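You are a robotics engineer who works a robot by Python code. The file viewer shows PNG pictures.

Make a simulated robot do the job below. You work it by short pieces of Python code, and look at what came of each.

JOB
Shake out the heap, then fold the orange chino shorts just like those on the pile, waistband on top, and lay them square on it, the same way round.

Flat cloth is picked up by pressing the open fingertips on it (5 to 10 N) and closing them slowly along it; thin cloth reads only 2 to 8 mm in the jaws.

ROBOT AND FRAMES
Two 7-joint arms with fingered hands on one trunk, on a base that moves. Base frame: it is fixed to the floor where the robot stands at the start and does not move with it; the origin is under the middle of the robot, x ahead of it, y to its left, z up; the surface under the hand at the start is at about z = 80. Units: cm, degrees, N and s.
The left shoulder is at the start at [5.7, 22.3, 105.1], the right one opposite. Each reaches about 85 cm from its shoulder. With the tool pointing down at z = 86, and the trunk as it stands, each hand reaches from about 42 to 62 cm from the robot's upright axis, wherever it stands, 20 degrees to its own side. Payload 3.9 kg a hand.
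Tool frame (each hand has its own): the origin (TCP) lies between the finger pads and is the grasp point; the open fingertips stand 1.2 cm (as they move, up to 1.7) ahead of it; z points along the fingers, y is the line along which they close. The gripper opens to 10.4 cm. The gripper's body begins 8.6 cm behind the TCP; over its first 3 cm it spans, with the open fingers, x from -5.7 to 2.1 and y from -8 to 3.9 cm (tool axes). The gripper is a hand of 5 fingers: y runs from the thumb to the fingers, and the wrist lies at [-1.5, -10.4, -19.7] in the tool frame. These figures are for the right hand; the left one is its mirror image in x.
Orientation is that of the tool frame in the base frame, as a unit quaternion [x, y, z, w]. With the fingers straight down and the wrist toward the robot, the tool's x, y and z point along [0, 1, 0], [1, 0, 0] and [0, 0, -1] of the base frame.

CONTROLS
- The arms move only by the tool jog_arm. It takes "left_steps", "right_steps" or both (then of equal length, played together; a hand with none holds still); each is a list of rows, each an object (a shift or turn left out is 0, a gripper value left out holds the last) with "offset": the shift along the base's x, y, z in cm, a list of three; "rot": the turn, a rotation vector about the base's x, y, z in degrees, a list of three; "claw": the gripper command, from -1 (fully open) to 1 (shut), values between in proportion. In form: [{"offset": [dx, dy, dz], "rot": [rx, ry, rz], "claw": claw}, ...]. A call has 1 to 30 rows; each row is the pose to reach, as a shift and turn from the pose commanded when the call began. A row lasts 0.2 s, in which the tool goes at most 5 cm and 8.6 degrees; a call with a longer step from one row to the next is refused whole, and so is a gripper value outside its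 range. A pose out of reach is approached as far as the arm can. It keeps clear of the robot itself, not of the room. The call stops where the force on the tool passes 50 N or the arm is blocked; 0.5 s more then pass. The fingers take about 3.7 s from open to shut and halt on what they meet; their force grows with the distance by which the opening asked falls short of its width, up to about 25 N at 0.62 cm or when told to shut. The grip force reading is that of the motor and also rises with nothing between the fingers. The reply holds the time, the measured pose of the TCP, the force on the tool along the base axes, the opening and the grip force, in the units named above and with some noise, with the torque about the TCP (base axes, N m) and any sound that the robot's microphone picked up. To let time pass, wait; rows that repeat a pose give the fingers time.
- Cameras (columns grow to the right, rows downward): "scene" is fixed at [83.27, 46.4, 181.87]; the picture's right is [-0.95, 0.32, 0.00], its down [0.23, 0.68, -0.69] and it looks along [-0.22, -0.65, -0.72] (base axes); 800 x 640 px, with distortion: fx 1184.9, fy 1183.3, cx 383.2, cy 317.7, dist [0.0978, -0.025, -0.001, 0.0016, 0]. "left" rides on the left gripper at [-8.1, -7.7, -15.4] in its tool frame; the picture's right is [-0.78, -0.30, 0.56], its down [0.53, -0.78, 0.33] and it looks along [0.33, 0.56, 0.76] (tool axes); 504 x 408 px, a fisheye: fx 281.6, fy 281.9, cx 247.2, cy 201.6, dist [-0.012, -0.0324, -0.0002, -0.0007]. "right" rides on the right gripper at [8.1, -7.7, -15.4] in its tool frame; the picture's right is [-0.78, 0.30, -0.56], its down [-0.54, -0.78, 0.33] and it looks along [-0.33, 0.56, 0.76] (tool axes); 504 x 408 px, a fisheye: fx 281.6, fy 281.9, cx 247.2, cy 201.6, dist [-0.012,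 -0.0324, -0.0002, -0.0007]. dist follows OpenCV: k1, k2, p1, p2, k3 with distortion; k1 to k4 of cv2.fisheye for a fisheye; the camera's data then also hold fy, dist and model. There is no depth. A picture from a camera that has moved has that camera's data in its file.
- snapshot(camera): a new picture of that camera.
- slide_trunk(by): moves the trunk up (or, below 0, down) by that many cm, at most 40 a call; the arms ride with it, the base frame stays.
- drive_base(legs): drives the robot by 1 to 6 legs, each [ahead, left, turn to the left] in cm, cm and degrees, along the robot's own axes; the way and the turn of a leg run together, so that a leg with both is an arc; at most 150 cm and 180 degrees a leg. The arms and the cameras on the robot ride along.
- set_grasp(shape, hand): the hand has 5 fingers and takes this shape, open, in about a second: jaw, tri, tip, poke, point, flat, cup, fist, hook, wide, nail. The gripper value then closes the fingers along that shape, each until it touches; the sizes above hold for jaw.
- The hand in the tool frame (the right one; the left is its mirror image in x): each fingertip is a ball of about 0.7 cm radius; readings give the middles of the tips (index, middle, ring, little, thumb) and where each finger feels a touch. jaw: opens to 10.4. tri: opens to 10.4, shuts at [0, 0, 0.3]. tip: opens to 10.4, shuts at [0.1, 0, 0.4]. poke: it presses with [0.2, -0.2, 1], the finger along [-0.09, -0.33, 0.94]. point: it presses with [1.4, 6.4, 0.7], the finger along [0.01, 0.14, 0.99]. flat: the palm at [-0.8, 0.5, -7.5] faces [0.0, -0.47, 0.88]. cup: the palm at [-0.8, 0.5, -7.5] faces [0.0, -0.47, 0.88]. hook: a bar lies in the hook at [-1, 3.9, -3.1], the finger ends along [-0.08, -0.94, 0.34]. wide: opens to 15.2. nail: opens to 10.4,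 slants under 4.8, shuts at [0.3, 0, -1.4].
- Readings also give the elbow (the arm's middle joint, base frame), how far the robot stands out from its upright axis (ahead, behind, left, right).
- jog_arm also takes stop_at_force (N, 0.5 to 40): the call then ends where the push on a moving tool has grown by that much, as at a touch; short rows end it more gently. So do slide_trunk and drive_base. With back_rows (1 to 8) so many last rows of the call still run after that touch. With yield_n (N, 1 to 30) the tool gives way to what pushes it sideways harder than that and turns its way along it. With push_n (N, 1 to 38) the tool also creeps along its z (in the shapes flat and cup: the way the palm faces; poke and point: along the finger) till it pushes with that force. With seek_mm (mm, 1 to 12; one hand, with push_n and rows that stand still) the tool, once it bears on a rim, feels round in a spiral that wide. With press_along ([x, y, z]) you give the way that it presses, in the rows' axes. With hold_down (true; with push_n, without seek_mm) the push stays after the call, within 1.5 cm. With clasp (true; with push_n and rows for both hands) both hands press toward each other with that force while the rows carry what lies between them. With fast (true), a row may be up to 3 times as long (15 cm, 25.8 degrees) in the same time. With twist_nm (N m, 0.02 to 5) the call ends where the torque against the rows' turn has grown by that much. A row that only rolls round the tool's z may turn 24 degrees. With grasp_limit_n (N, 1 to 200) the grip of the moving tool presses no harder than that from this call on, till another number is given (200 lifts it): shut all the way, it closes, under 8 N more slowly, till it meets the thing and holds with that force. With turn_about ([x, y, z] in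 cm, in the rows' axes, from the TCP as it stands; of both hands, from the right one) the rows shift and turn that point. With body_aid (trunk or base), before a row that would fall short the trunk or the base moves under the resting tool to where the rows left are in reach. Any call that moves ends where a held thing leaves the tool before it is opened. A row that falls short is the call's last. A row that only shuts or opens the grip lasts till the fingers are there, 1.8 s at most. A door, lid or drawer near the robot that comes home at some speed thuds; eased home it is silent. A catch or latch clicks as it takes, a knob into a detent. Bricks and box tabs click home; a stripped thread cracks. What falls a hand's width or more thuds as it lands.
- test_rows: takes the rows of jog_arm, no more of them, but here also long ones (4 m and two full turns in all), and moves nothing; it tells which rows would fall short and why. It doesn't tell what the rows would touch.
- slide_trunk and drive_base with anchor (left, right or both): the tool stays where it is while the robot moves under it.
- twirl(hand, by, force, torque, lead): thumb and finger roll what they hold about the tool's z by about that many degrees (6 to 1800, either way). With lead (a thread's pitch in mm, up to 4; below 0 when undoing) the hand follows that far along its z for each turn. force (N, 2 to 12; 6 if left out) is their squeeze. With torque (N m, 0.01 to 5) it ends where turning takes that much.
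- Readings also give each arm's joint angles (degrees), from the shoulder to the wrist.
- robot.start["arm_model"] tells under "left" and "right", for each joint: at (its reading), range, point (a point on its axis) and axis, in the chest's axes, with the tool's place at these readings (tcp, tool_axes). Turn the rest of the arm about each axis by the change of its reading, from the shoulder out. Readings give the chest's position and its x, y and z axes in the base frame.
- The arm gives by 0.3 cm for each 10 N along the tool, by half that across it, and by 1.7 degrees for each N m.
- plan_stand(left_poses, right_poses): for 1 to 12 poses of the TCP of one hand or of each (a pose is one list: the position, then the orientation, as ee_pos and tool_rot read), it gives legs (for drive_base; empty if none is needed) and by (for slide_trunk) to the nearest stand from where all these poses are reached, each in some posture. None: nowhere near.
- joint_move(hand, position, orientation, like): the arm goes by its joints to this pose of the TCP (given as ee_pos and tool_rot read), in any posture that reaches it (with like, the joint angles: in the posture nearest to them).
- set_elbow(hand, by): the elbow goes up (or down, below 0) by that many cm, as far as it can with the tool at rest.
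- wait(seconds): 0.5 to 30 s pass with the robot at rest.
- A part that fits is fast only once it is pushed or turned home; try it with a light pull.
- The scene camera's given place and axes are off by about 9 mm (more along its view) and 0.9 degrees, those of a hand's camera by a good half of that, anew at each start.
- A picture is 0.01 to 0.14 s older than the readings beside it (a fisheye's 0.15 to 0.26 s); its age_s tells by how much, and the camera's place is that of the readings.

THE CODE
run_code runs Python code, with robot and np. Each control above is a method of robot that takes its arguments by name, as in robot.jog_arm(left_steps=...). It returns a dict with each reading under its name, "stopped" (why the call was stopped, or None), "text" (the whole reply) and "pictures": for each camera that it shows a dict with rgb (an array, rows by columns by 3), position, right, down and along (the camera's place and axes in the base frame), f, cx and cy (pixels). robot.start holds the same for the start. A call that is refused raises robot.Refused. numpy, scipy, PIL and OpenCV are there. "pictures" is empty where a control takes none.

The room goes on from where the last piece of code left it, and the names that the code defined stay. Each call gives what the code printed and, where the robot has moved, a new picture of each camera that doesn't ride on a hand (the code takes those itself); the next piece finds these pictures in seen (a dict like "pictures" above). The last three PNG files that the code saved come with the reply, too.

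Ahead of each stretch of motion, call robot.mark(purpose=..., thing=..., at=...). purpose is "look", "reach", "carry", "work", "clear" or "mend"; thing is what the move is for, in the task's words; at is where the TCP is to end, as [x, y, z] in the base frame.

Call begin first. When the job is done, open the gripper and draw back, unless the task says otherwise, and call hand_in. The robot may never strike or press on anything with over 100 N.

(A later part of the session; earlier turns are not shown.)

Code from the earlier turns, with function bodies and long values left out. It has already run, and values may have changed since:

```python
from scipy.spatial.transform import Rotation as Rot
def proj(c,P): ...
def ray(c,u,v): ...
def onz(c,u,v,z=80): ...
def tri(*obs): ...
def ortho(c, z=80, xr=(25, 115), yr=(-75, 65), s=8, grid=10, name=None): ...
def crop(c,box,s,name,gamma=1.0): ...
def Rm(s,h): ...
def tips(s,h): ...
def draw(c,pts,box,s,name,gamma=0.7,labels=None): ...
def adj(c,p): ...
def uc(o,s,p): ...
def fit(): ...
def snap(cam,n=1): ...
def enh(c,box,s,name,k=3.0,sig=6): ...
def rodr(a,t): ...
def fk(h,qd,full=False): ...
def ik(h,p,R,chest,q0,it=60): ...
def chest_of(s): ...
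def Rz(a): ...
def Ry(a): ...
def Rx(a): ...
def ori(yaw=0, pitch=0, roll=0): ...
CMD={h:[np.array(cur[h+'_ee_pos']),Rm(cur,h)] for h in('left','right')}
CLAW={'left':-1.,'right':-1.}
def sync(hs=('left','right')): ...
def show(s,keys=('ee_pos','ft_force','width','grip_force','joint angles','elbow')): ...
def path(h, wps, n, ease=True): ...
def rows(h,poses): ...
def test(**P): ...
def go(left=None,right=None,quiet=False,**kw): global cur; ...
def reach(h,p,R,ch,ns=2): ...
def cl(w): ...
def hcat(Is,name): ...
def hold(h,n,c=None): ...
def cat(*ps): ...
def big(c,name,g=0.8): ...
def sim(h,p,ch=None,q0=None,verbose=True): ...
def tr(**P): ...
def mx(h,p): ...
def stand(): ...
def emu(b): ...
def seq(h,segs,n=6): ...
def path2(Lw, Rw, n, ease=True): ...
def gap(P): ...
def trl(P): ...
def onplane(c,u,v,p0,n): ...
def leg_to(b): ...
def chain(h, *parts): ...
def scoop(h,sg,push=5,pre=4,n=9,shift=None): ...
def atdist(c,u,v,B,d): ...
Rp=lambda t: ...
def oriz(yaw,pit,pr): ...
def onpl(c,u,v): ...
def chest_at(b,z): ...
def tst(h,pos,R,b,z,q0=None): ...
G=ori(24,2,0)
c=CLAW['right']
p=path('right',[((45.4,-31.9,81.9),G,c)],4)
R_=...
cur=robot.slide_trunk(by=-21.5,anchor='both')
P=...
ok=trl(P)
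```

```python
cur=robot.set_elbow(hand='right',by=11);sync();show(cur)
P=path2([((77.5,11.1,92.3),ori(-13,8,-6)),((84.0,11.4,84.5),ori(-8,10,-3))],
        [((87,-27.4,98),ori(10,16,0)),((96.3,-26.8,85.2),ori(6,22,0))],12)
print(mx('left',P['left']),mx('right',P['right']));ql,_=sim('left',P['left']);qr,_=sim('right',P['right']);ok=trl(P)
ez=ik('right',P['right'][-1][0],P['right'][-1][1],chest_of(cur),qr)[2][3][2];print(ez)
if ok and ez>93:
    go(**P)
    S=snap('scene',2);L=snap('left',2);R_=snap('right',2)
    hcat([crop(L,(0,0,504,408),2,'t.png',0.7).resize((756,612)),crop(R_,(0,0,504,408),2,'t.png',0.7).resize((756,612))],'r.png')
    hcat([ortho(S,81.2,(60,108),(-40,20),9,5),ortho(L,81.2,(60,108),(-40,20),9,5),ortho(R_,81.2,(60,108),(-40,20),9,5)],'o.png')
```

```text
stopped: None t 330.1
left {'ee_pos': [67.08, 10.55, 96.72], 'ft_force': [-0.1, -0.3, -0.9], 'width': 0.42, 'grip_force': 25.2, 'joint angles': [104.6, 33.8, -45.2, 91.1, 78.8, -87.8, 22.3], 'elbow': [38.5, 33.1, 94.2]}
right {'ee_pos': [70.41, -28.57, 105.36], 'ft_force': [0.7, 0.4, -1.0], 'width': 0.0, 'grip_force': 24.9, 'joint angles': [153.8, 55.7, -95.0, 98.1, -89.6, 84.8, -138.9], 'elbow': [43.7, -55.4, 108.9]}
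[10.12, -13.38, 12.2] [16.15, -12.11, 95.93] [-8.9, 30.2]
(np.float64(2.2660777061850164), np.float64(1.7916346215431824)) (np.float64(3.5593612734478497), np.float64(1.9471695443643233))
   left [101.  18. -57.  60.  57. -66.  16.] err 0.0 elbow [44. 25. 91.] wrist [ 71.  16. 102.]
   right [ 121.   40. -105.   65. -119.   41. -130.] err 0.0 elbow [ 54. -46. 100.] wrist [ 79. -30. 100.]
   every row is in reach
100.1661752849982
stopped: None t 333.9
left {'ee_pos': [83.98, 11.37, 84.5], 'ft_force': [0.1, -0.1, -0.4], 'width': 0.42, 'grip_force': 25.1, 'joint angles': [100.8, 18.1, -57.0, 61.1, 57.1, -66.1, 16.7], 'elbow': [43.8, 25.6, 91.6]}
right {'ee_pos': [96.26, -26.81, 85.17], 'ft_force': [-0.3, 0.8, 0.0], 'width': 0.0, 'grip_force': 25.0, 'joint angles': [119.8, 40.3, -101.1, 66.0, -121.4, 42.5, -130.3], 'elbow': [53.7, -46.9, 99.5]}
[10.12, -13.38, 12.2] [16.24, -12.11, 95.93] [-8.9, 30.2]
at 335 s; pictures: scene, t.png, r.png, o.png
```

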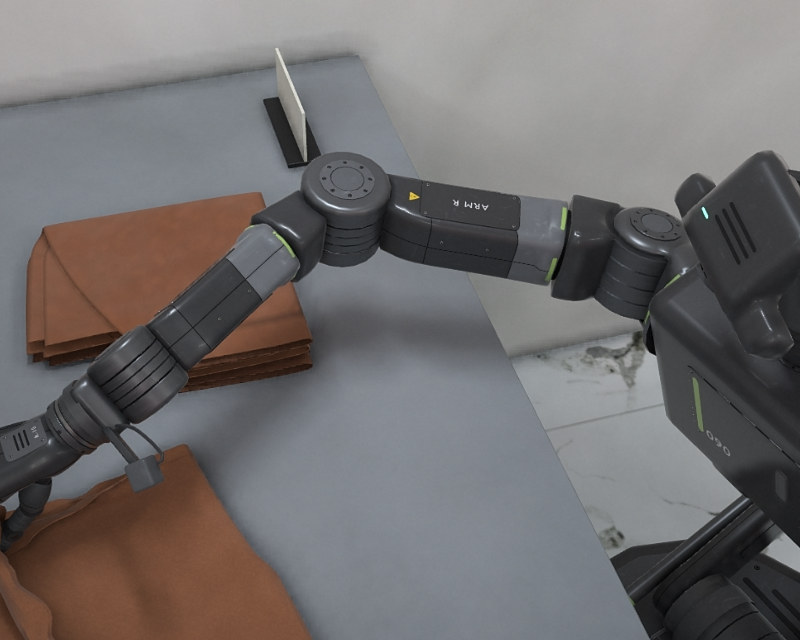

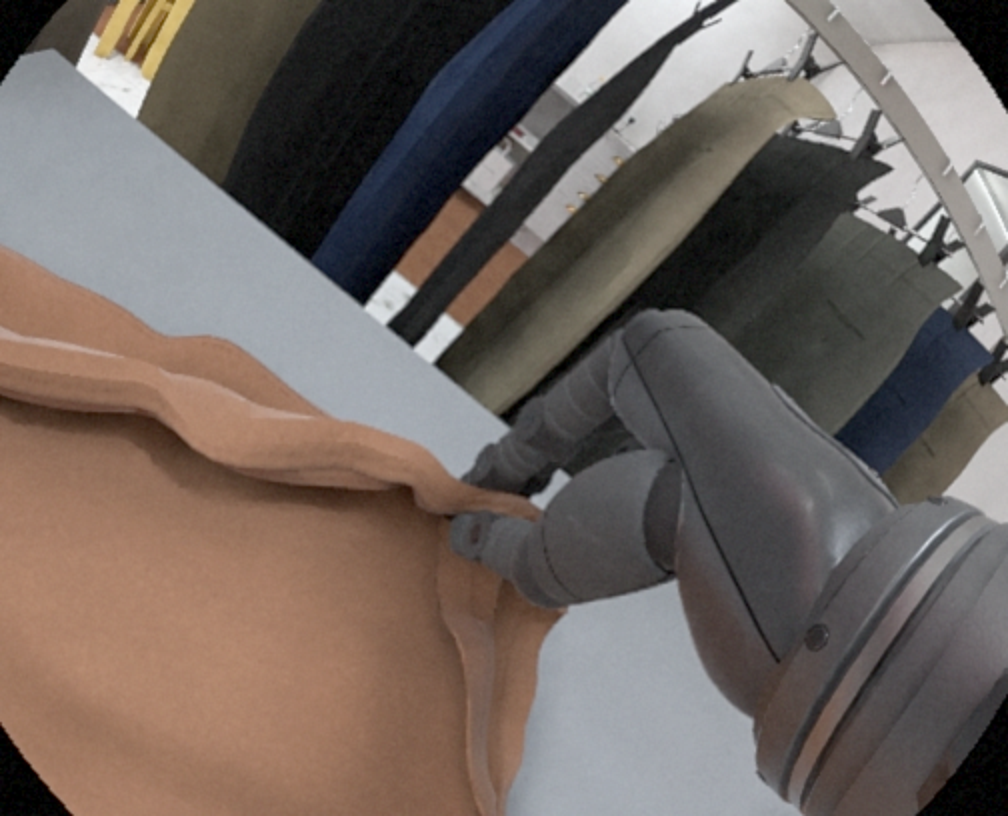

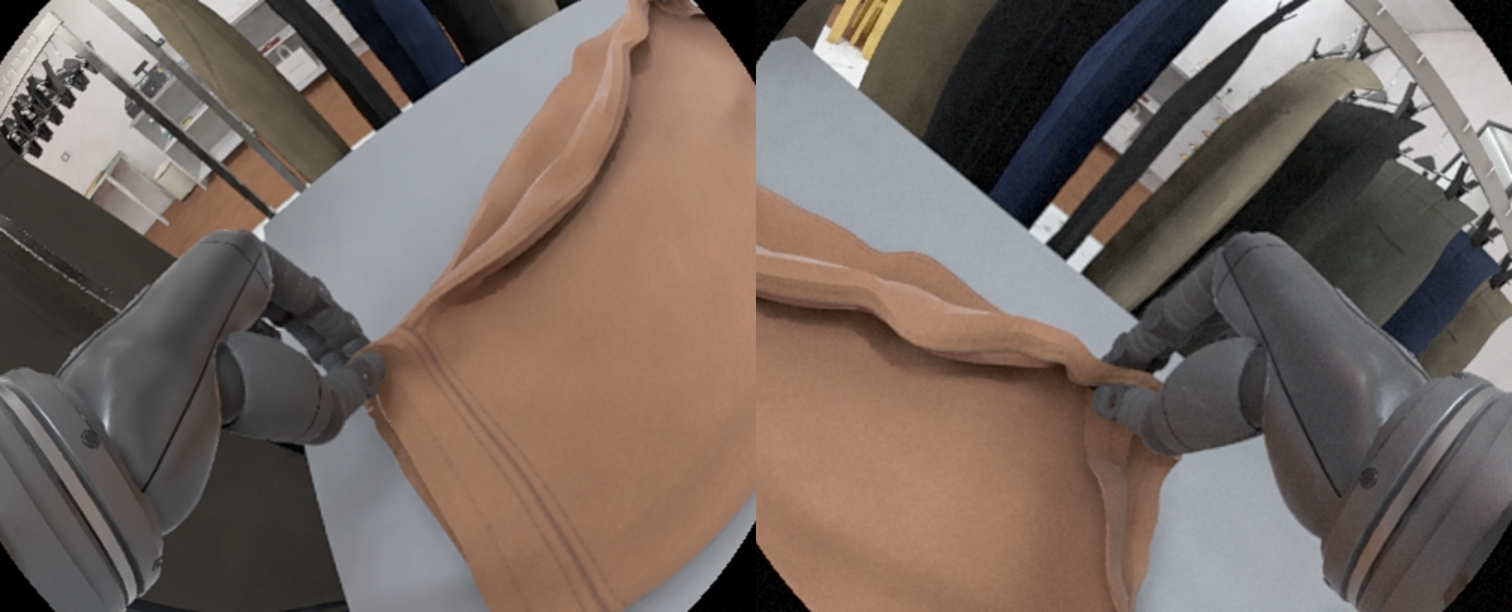

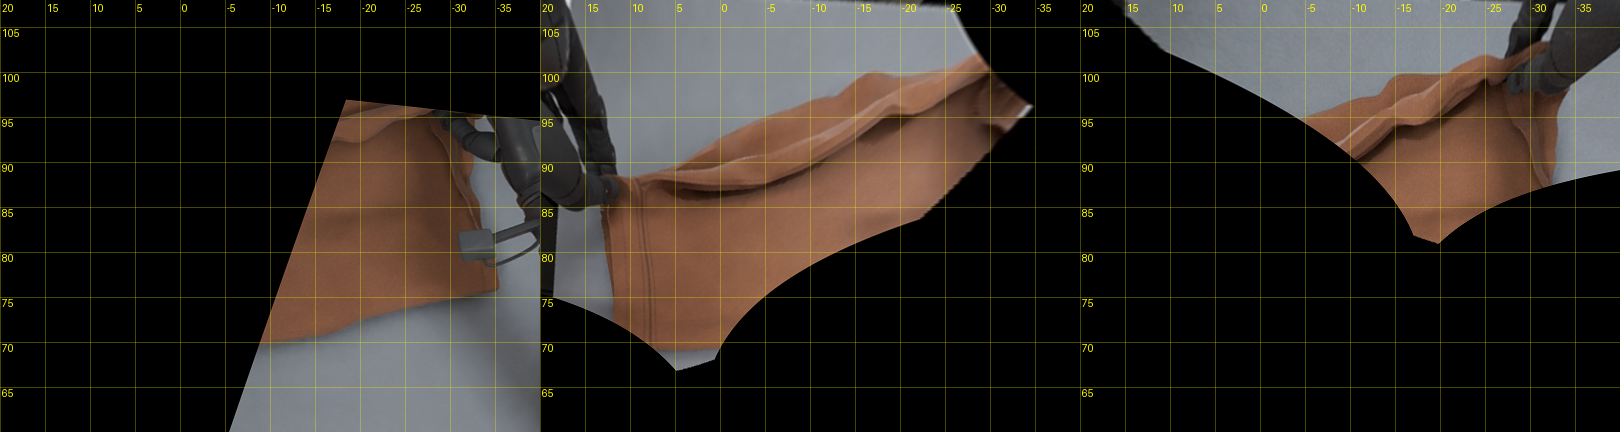

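```python
for pr_ in(-8,-4,0,4,8):
    P=path2([((85.0,11.2,82.8),ori(-8,-14,-3))],[((97.6,-26.6,82.7),ori(8,pr_,0))],6)
    print(pr_,mx('left',P['left']),mx('right',P['right']));ql,_=sim('left',P['left']);qr,_=sim('right',P['right']);ok=trl(P)
    if ok:break
```

```text
-8 (np.float64(0.42603840153906436), np.float64(5.157790680385764)) (np.float64(0.6070911712021823), np.float64(6.461221547441069))
   left [114.  -5. -58.  10.  65. -75.  -5.] err 3.2 elbow [ 47.  11. 100.] wrist [ 77.  12. 105.]
   right [ 117.   19.  -97.   22.  -90.   62. -169.] err 2.7 elbow [ 57. -35.  99.] wrist [ 87. -29. 103.]
   left hand would fall short: row 5, 6 (row 5: the arm is stretched; short by 0.3 cm and 4.0 degrees; no clear posture reaches the last pose from here; it does with the base 10.0 cm ahead and 0.0 to the left; it does with the tool turned by [18.0, -24.0, -4.0] degrees about the base axes | right hand would fall short: row 5, 6 (row 5: joint 7 at its end (1 is at the shoulder); short by 0.6 cm and 6.0 degrees; no clear posture reaches the last pose from here; it does with the base 10.0 cm ahead and 0.0 to the left; it does with the tool turned by [4.0, -30.0, 0.0] degrees about the base axes
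-4 (np.float64(0.4260384015390713), np.float64(5.157790680385767)) (np.float64(0.6070911712021823), np.float64(5.603829734997193))
   left [114.  -5. -58.  10.  65. -75.  -5.] err 3.2 elbow [ 47.  11. 100.] wrist [ 77.  12. 105.]
   right [ 117.   20.  -97.   23.  -90.   60. -169.] err 1.8 elbow [ 57. -35.  99.] wrist [ 86. -29. 102.]
   left hand would fall short: row 5, 6 (row 5: the arm is stretched; short by 0.3 cm and 4.0 degrees; no clear posture reaches the last pose from here; it does with the base 10.0 cm ahead and 0.0 to the left; it does with the tool turned by [18.0, -24.0, -4.0] degrees about the base axes | right hand would fall short: row 5, 6 (row 5: joint 7 at its end (1 is at the shoulder); short by 0.3 cm and 2.0 degrees; no clear posture reaches the last pose from here; it does with the base 10.0 cm ahead and 0.0 to the left; it does with the tool turned by [4.0, -30.0, 0.0] degrees about the base axes
0 (np.float64(0.42603840153906436), np.float64(5.157790680385764)) (np.float64(0.6070911712021823), np.float64(4.747232024517921))
   left [114.  -5. -58.  10.  65. -75.  -5.] err 3.2 elbow [ 47.  11. 100.] wrist [ 77.  12. 105.]
   right [ 117.   21.  -97.   25.  -90.   57. -169.] err 0.8 elbow [ 57. -36.  99.] wrist [ 86. -29. 102.]
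   left hand would fall short: row 5, 6 (row 5: the arm is stretched; short by 0.3 cm and 4.0 degrees; no clear posture reaches the last pose from here; it does with the base 10.0 cm ahead and 0.0 to the left; it does with the tool turned by [18.0, -24.0, -4.0] degrees about the base axes | right hand would fall short: row 6 (row 6: joint 7 at its end (1 is at the shoulder); short by 0.3 cm and 2.0 degrees; the last pose is in reach with the trunk moved by -5.0 cm
4 (np.float64(0.42603840153906436), np.float64(5.157790680385764)) (np.float64(0.6070911712021823), np.float64(3.8919528991275447))
   left [114.  -5. -58.  10.  65. -75.  -5.] err 3.2 elbow [ 47.  11. 100.] wrist [ 77.  12. 105.]
   right [ 116.   23.  -95.   29.  -93.   55. -168.] err 0.0 elbow [ 57. -37.  99.] wrist [ 86. -30. 102.]
   left hand would fall short: row 5, 6 (row 5: the arm is stretched; short by 0.3 cm and 4.0 degrees; no clear posture reaches the last pose from here; it does with the base 10.0 cm ahead and 0.0 to the left; it does with the tool turned by [18.0, -24.0, -4.0] degrees about the base axes
8 (np.float64(0.42603840153906436), np.float64(5.157790680385764)) (np.float64(0.6070911712021823), np.float64(3.039105931765601))
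   left [114.  -5. -58.  10.  65. -75.  -5.] err 3.2 elbow [ 47.  11. 100.] wrist [ 77.  12. 105.]
   right [ 117.   28.  -97.   39.  -97.   50. -160.] err 0.0 elbow [ 56. -40.  99.] wrist [ 85. -30. 101.]
   left hand would fall short: row 5, 6 (row 5: the arm is stretched; short by 0.3 cm and 4.0 degrees; no clear posture reaches the last pose from here; it does with the base 10.0 cm ahead and 0.0 to the left; it does with the tool turned by [18.0, -24.0, -4.0] degrees about the base axes
at 335 s; pictures: scene
```

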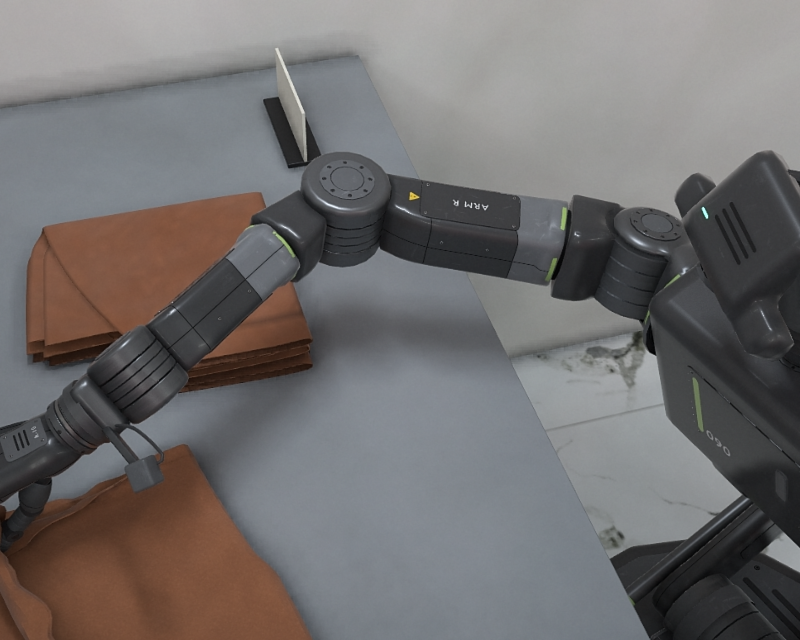

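```python
P=path2([((85.0,11.1,82.8),ori(-8,-1,-3))],[((97.6,-26.5,82.7),ori(7,5,0))],5)
if trl(P):
    go(**P)
    S=snap('scene',1);L=snap('left',2);R_=snap('right',2)
    hcat([crop(L,(0,0,504,408),2,'t.png',0.7).resize((756,612)),crop(R_,(0,0,504,408),2,'t.png',0.7).resize((756,612))],'r.png')
    hcat([ortho(S,81.2,(60,108),(-40,20),9,5),ortho(L,81.2,(60,108),(-40,20),9,5),ortho(R_,81.2,(60,108),(-40,20),9,5)],'o.png')
```

```text
every row is in reach
stopped: None t 336.9
left {'ee_pos': [84.94, 11.07, 82.8], 'ft_force': [-0.2, 0.5, -0.3], 'width': 0.4, 'grip_force': 24.8, 'joint angles': [106.4, 7.8, -57.7, 39.0, 61.4, -71.5, 6.8], 'elbow': [46.1, 20.1, 94.6]}
right {'ee_pos': [97.56, -26.52, 82.73], 'ft_force': [0.4, 0.2, 1.5], 'width': 0.0, 'grip_force': 25.0, 'joint angles': [116.8, 24.9, -95.5, 33.5, -95.5, 54.3, -162.8], 'elbow': [56.4, -38.4, 99.0]}
[10.12, -13.38, 12.2] [16.28, -12.09, 95.92] [-8.9, 30.2]
at 337 s; pictures: scene, t.png, r.png, o.png
```

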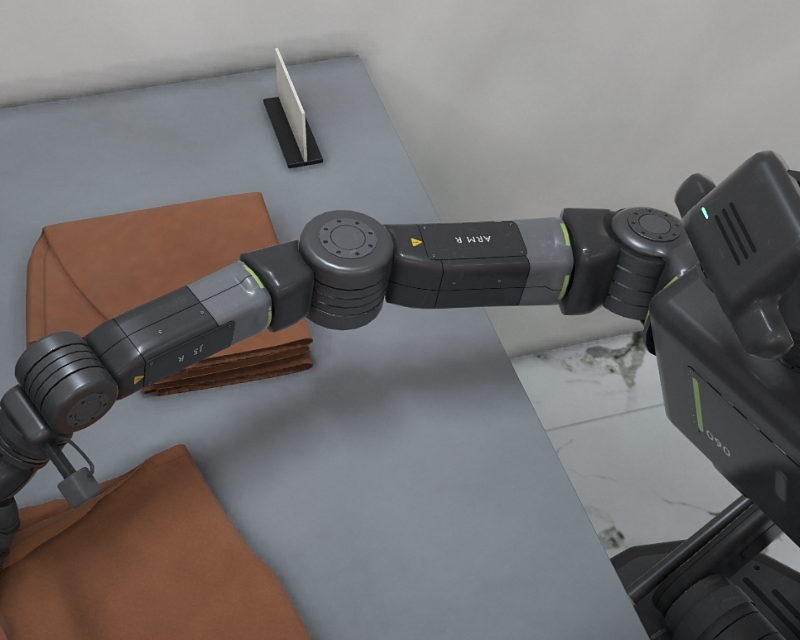

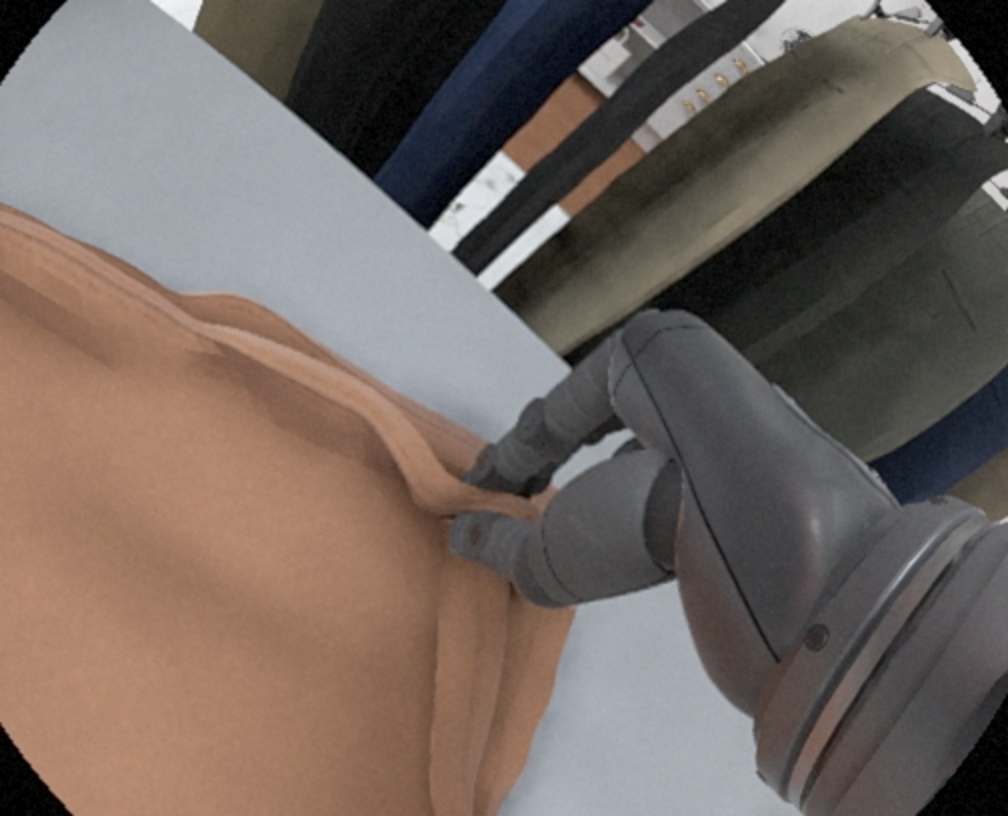

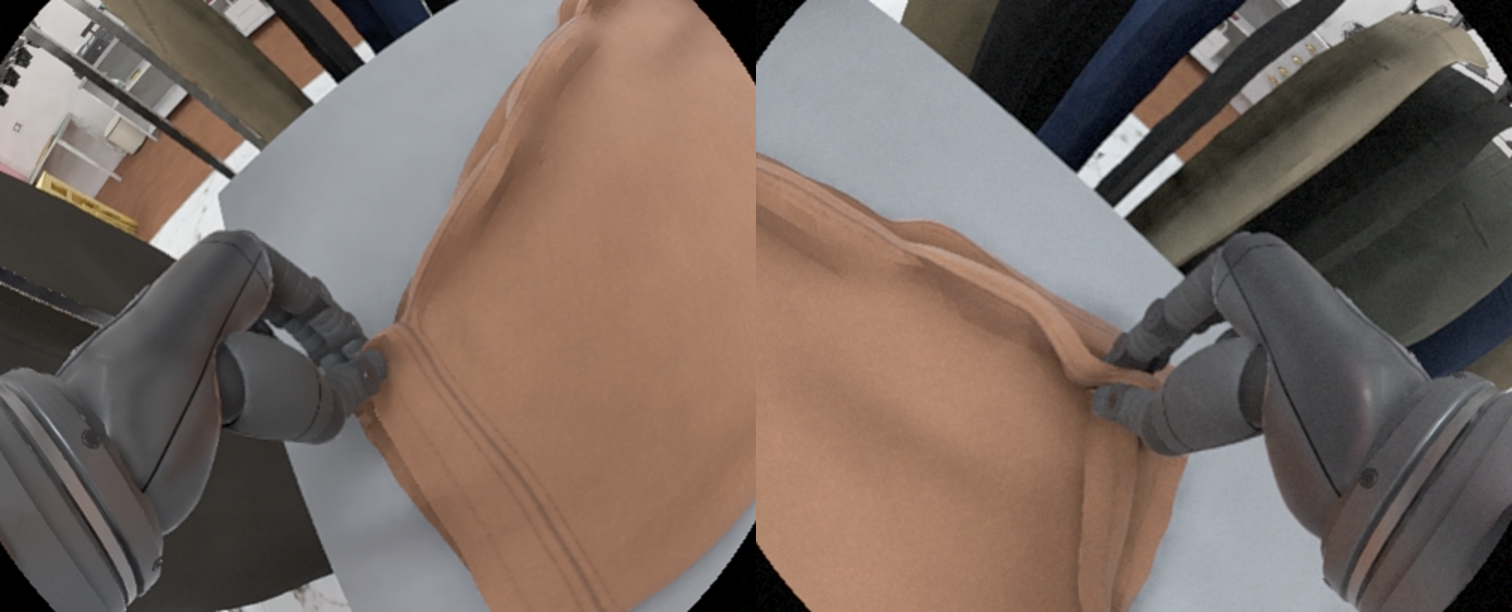

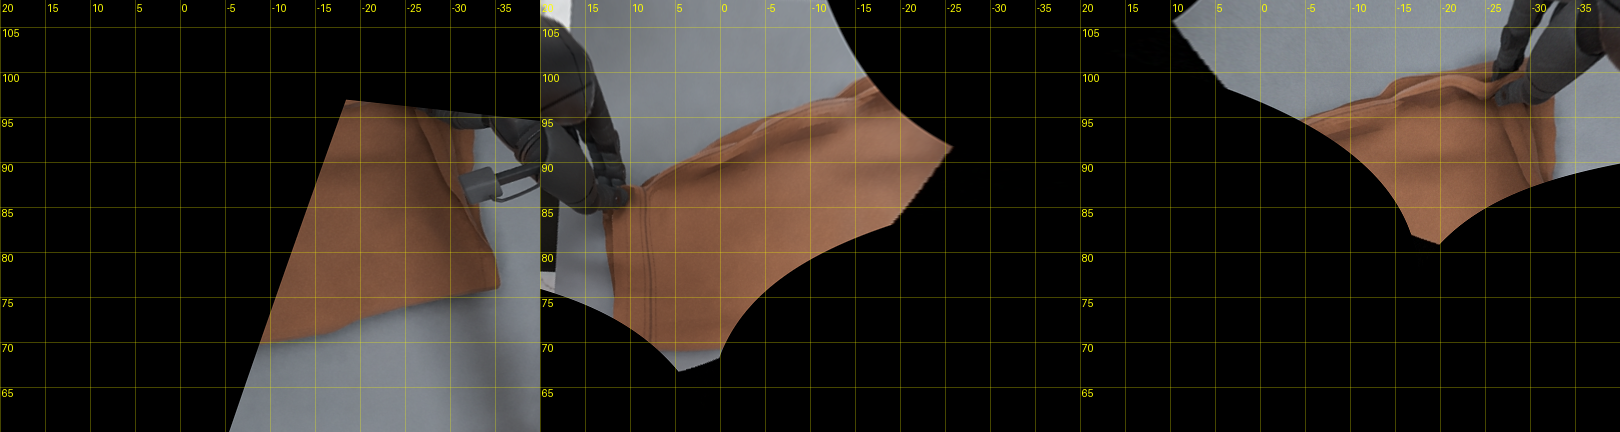

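```python
def rel(h,w,up,end,G2=None,n=5):
    p0,G=CMD[h];d=G[:,1].copy();d[2]=0;d/=np.linalg.norm(d);c=cl(w)
    G2=G if G2 is None else G2
    r=[(p0+d*(w/2)*k+[0,0,up*k],G,1+(c-1)*k) for k in(0.2,0.45,0.7,1,1)]
    return chain(h,('rows',r),('path',end,n))
pL=rel('left',3.6,0.6,[((86.3,10.5,87),ori(-8,3,-3)),((86,6,93),ori(-8,8,-3))],n=6)
p0,G=CMD['right'];c=cl(4.0)
G2=ori(7,9,0)
pR=chain('right',('rows',[(p0+np.array([1.6,0.1,0.6])*k,Rot.from_rotvec(Rot.from_matrix(G2@G.T).as_rotvec()*k).as_matrix()@G,1+(c-1)*k) for k in(0.2,0.45,0.7,1,1)]),('path',[((98.6,-26.8,87),ori(7,11,0)),((92,-24,94),ori(7,12,0))],6))
P={'left':pL,'right':pR}
print(mx('left',pL),mx('right',pR))
if trl(P):
    robot.mark(purpose='clear',thing='orange chino shorts',at=[92,-24,94])
    go(**P)
    S=snap('scene',2);L=snap('left',2);R_=snap('right',2)
    hcat([crop(L,(0,0,504,408),2,'t.png',0.7).resize((756,612)),crop(R_,(0,0,504,408),2,'t.png',0.7).resize((756,612))],'r.png')
    hcat([ortho(S,81.2,(60,108),(-40,20),9,5),ortho(L,81.2,(60,108),(-40,20),9,5),ortho(R_,81.2,(60,108),(-40,20),9,5)],'o.png')
```

```text
(np.float64(2.386100221660366), np.float64(2.038014716821951)) (np.float64(2.9714657429043068), np.float64(1.2000000000000017))
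   every row is in reach
stopped: None t 340.5
left {'ee_pos': [85.95, 5.93, 92.99], 'ft_force': [-0.1, -0.3, -0.5], 'width': 3.46, 'grip_force': 0.1, 'joint angles': [113.1, 4.3, -55.4, 41.5, 58.3, -71.2, 13.0], 'elbow': [46.4, 18.2, 98.7]}
right {'ee_pos': [91.93, -24.03, 94.09], 'ft_force': [0.3, 0.2, 0.3], 'width': 3.94, 'grip_force': 0.0, 'joint angles': [130.8, 35.1, -100.0, 61.9, -102.6, 59.8, -142.8], 'elbow': [53.2, -44.5, 105.2]}
[10.12, -13.38, 12.2] [16.21, -12.15, 96.07] [-8.9, 30.2]
at 341 s; pictures: scene, t.png, r.png, o.png
```

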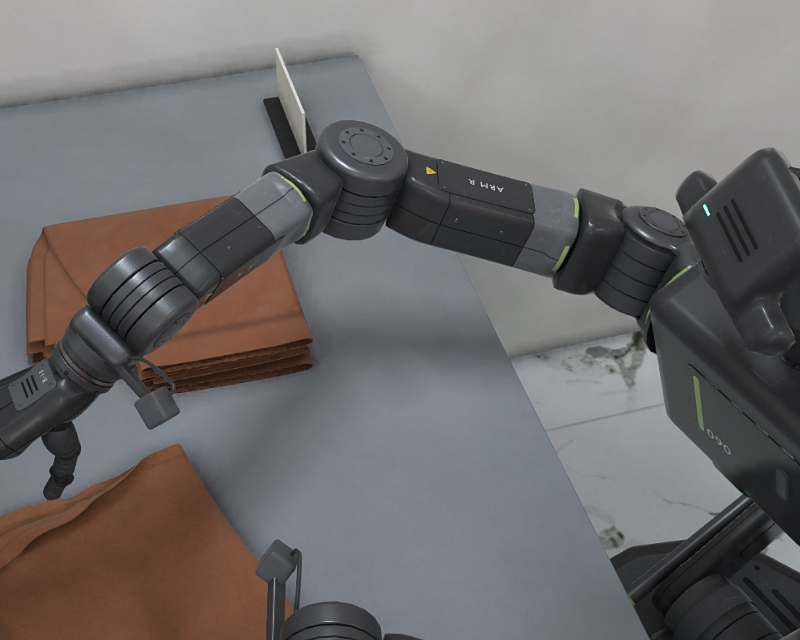

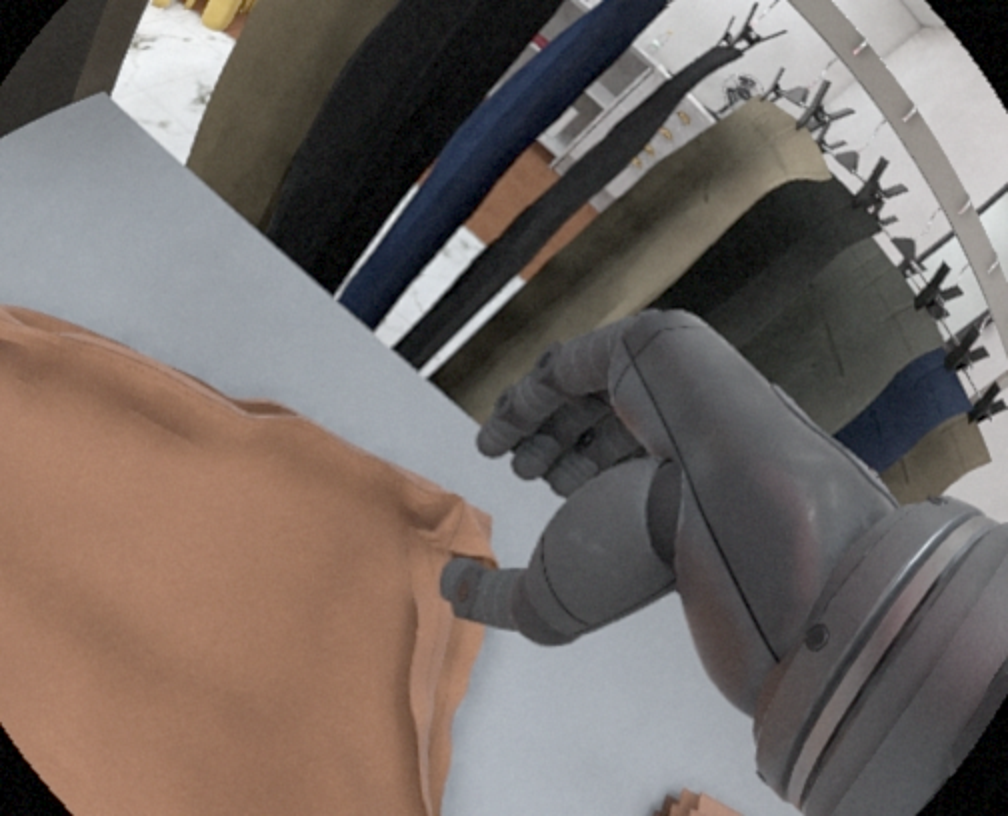

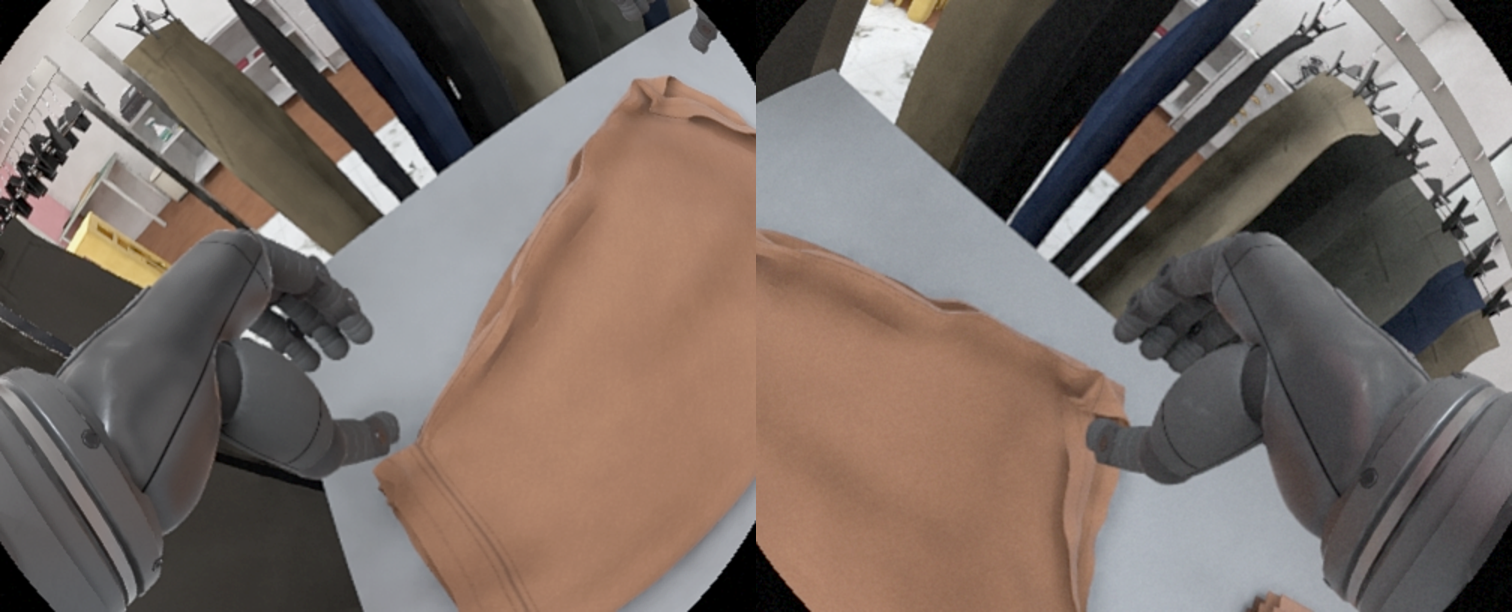

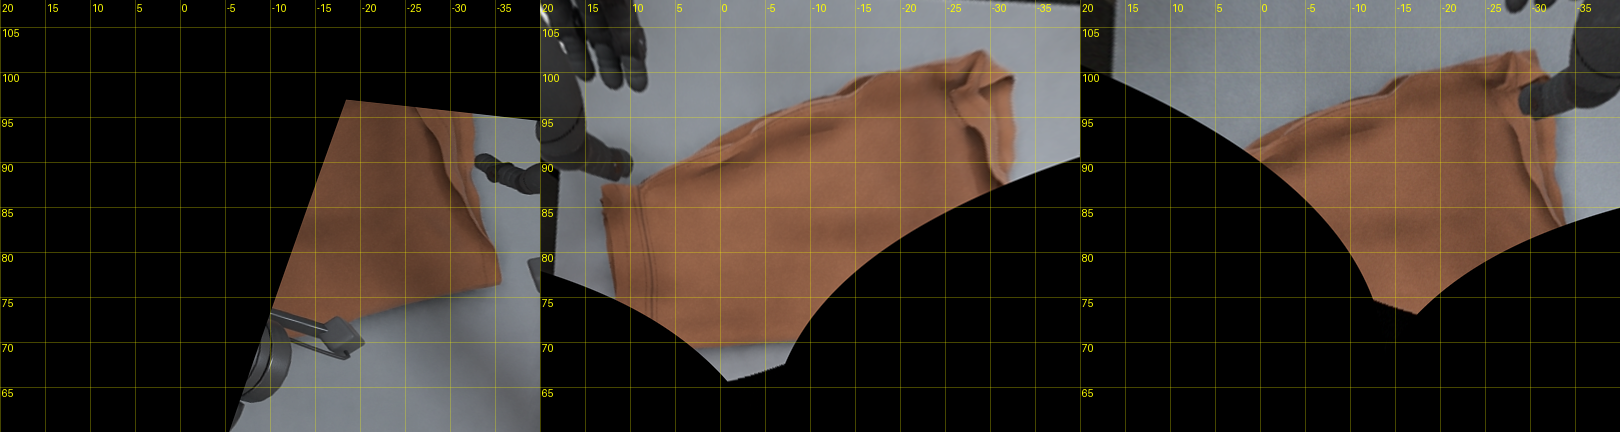

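```python
L=snap('left',6);R_=snap('right',6);S=snap('scene',3)
hcat([crop(L,(400,30,504,130),7,'t.png',0.8),crop(R_,(170,225,280,408),5,'t.png',0.8)],'r.png')
crop(S,(0,420,220,640),5,'s.png',0.7)
```

```text
at 341 s; pictures: t.png, r.png, s.png
```

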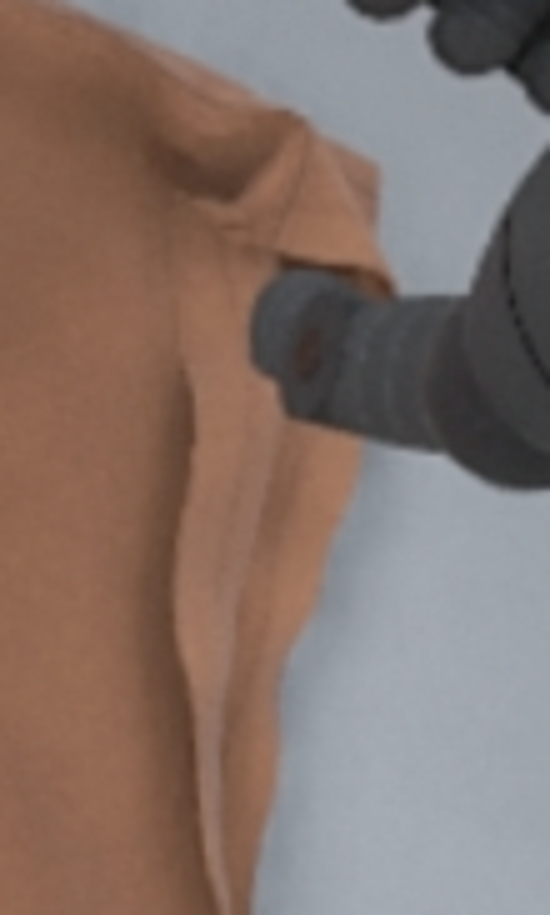

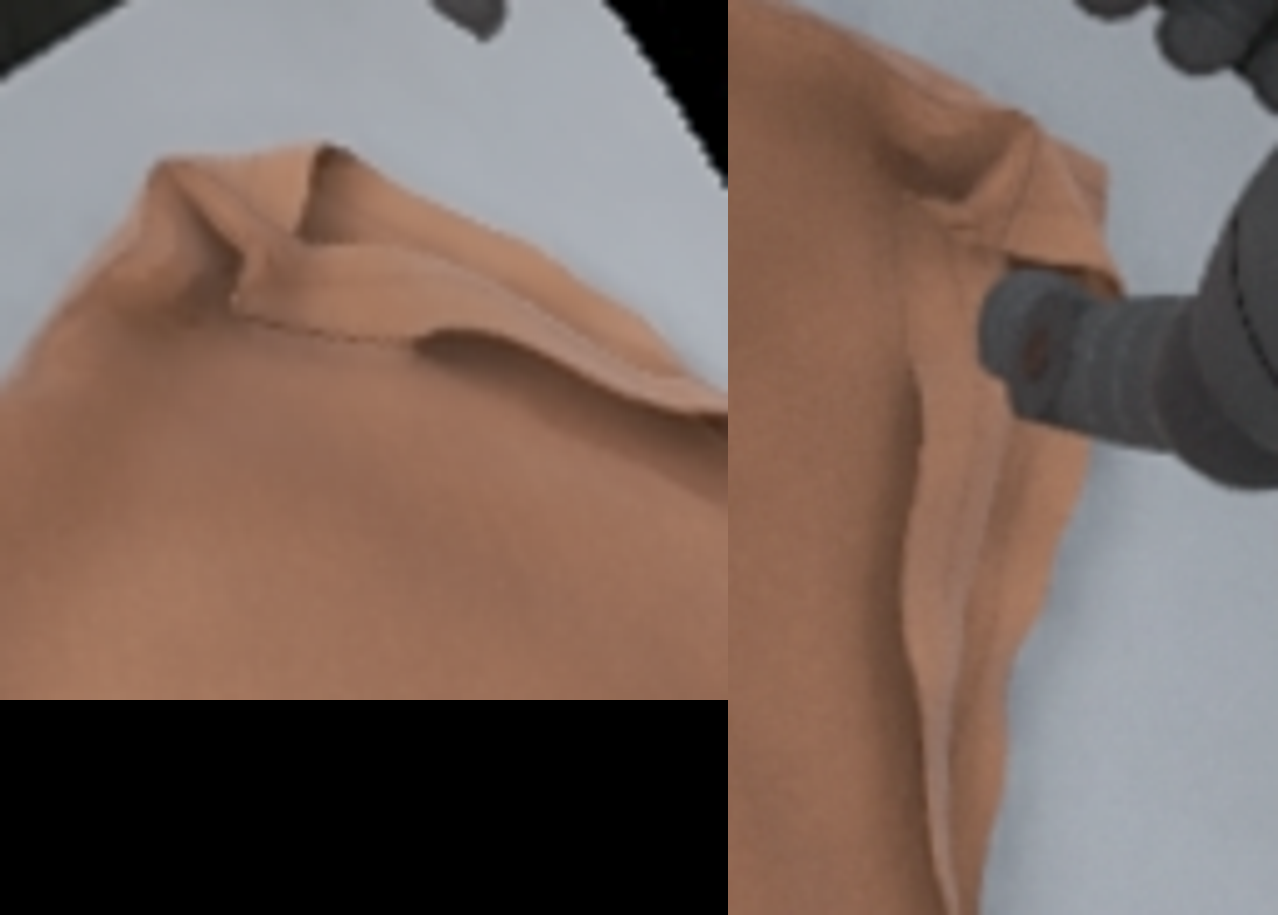

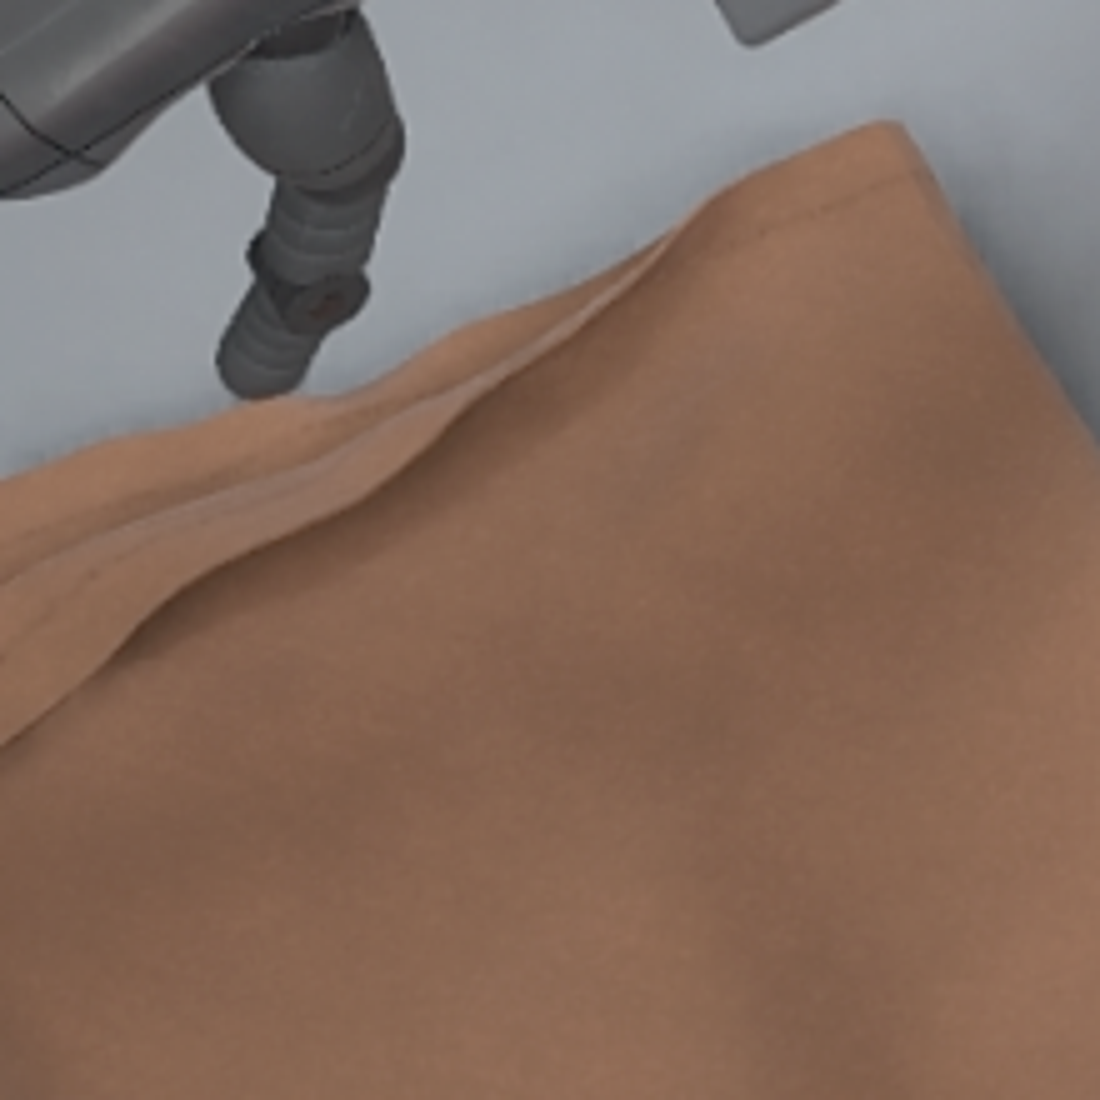

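```python
print(tri((L,433.6,73.6),(R_,205,265)),tri((L,460,79),(R_,207,299)),tri((L,422.9,52.9),(R_,231,248)),tri((L,446.5,51),(R_,249,283)))
print(tri((S,21,553),(R_,207,299)))
# raised part of the cuff edge: scene points against the right camera's edge curve
edge=[(208,303),(206,325),(205,345),(208,365),(210,390),(213,405)]
for u,v in[(34,540),(55,528),(72,520),(90,505),(115,487)]:
    best=min((tri((S,u,v),(R_,a+(c-a)*t,b+(d-b)*t)) for (a,b),(c,d) in zip(edge,edge[1:]) for t in np.linspace(0,1,11)),key=lambda r:r[1][0]);print((u,v),best)
print(tips(cur,'right')-cur['right_ee_pos'])
```

```text
(array([ 97.99, -25.99,  80.89]), [0.06, 0.06]) (array([ 94.21, -28.  ,  80.81]), [0.13, 0.13]) (array([100.92, -27.48,  82.72]), [0.16, 0.16]) (array([ 99.28, -32.2 ,  81.34]), [0.03, 0.03])
(array([ 94.12, -27.74,  80.91]), [0.23, 0.23])
(34, 540) (array([ 92.63, -28.95,  80.44]), [0.01, 0.01])
(55, 528) (array([ 90.46, -29.64,  80.51]), [0.01, 0.01])
(72, 520) (array([ 88.89, -32.49,  77.26]), [0.01, 0.01])
(90, 505) (array([ 86.77, -32.86,  78.45]), [0.01, 0.01])
(115, 487) (array([ 83.93, -34.75,  77.9 ]), [0.01, 0.01])
[[ 2.63  0.91  0.06]
 [ 2.82 -0.77  0.19]
 [ 2.99 -2.44  0.54]
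 [ 3.23 -3.92  1.67]
 [-2.62 -0.31 -0.79]]
at 341 s; pictures: none, as the robot has not moved
```

```python
G=ori(4,2,0);c=CLAW['right']
p=chain('right',('path',[((92.6,-22.3,85),ori(5,5,0)),((92.8,-23.2,82.35),G)],6),('path',[((93.3,-29,82.25),G),((94.2,-34.5,82.3),ori(4,3,0))],8),('path',[((93,-35.5,86),ori(5,6,0)),((86,-28,94),ori(6,8,0))],7))
print(mx('right',p));sim('right',p[:14])
if tr(right=p):
    robot.mark(purpose='work',thing='orange chino shorts, smooth the hem',at=[94.2,-34.5,82.3])
    go(right=p)
    S=snap('scene',2);L=snap('left',4);R_=snap('right',4)
    hcat([crop(L,(370,20,504,150),6,'t.png',0.8),crop(R_,(80,160,300,408),4,'t.png',0.8)],'r.png')
    hcat([ortho(S,81.2,(60,108),(-40,20),9,5),ortho(L,81.2,(60,108),(-40,20),9,5),ortho(R_,81.2,(60,108),(-40,20),9,5)],'o.png')
```

```text
(np.float64(3.123829742743766), np.float64(2.0467094794613456))
   right [ 119.   40. -100.   50.  -96.   55. -158.] err 0.0 elbow [ 54. -46. 100.] wrist [ 83. -37. 101.]
   every row is in reach
stopped: None t 345.1
left {'ee_pos': [85.93, 5.95, 92.98], 'ft_force': [-0.1, -0.3, -0.7], 'width': 3.46, 'grip_force': 0.1, 'joint angles': [113.2, 4.3, -55.4, 41.5, 58.3, -71.2, 12.9], 'elbow': [46.4, 18.2, 98.7]}
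right {'ee_pos': [85.92, -28.01, 94.14], 'ft_force': [0.6, 0.1, -0.3], 'width': 3.94, 'grip_force': 0.1, 'joint angles': [134.1, 45.9, -98.7, 77.9, -103.2, 67.9, -138.9], 'elbow': [50.4, -50.1, 105.1]}
[10.12, -13.38, 12.2] [16.19, -12.14, 96.03] [-8.9, 30.2]
at 345 s; pictures: scene, t.png, r.png, o.png
```

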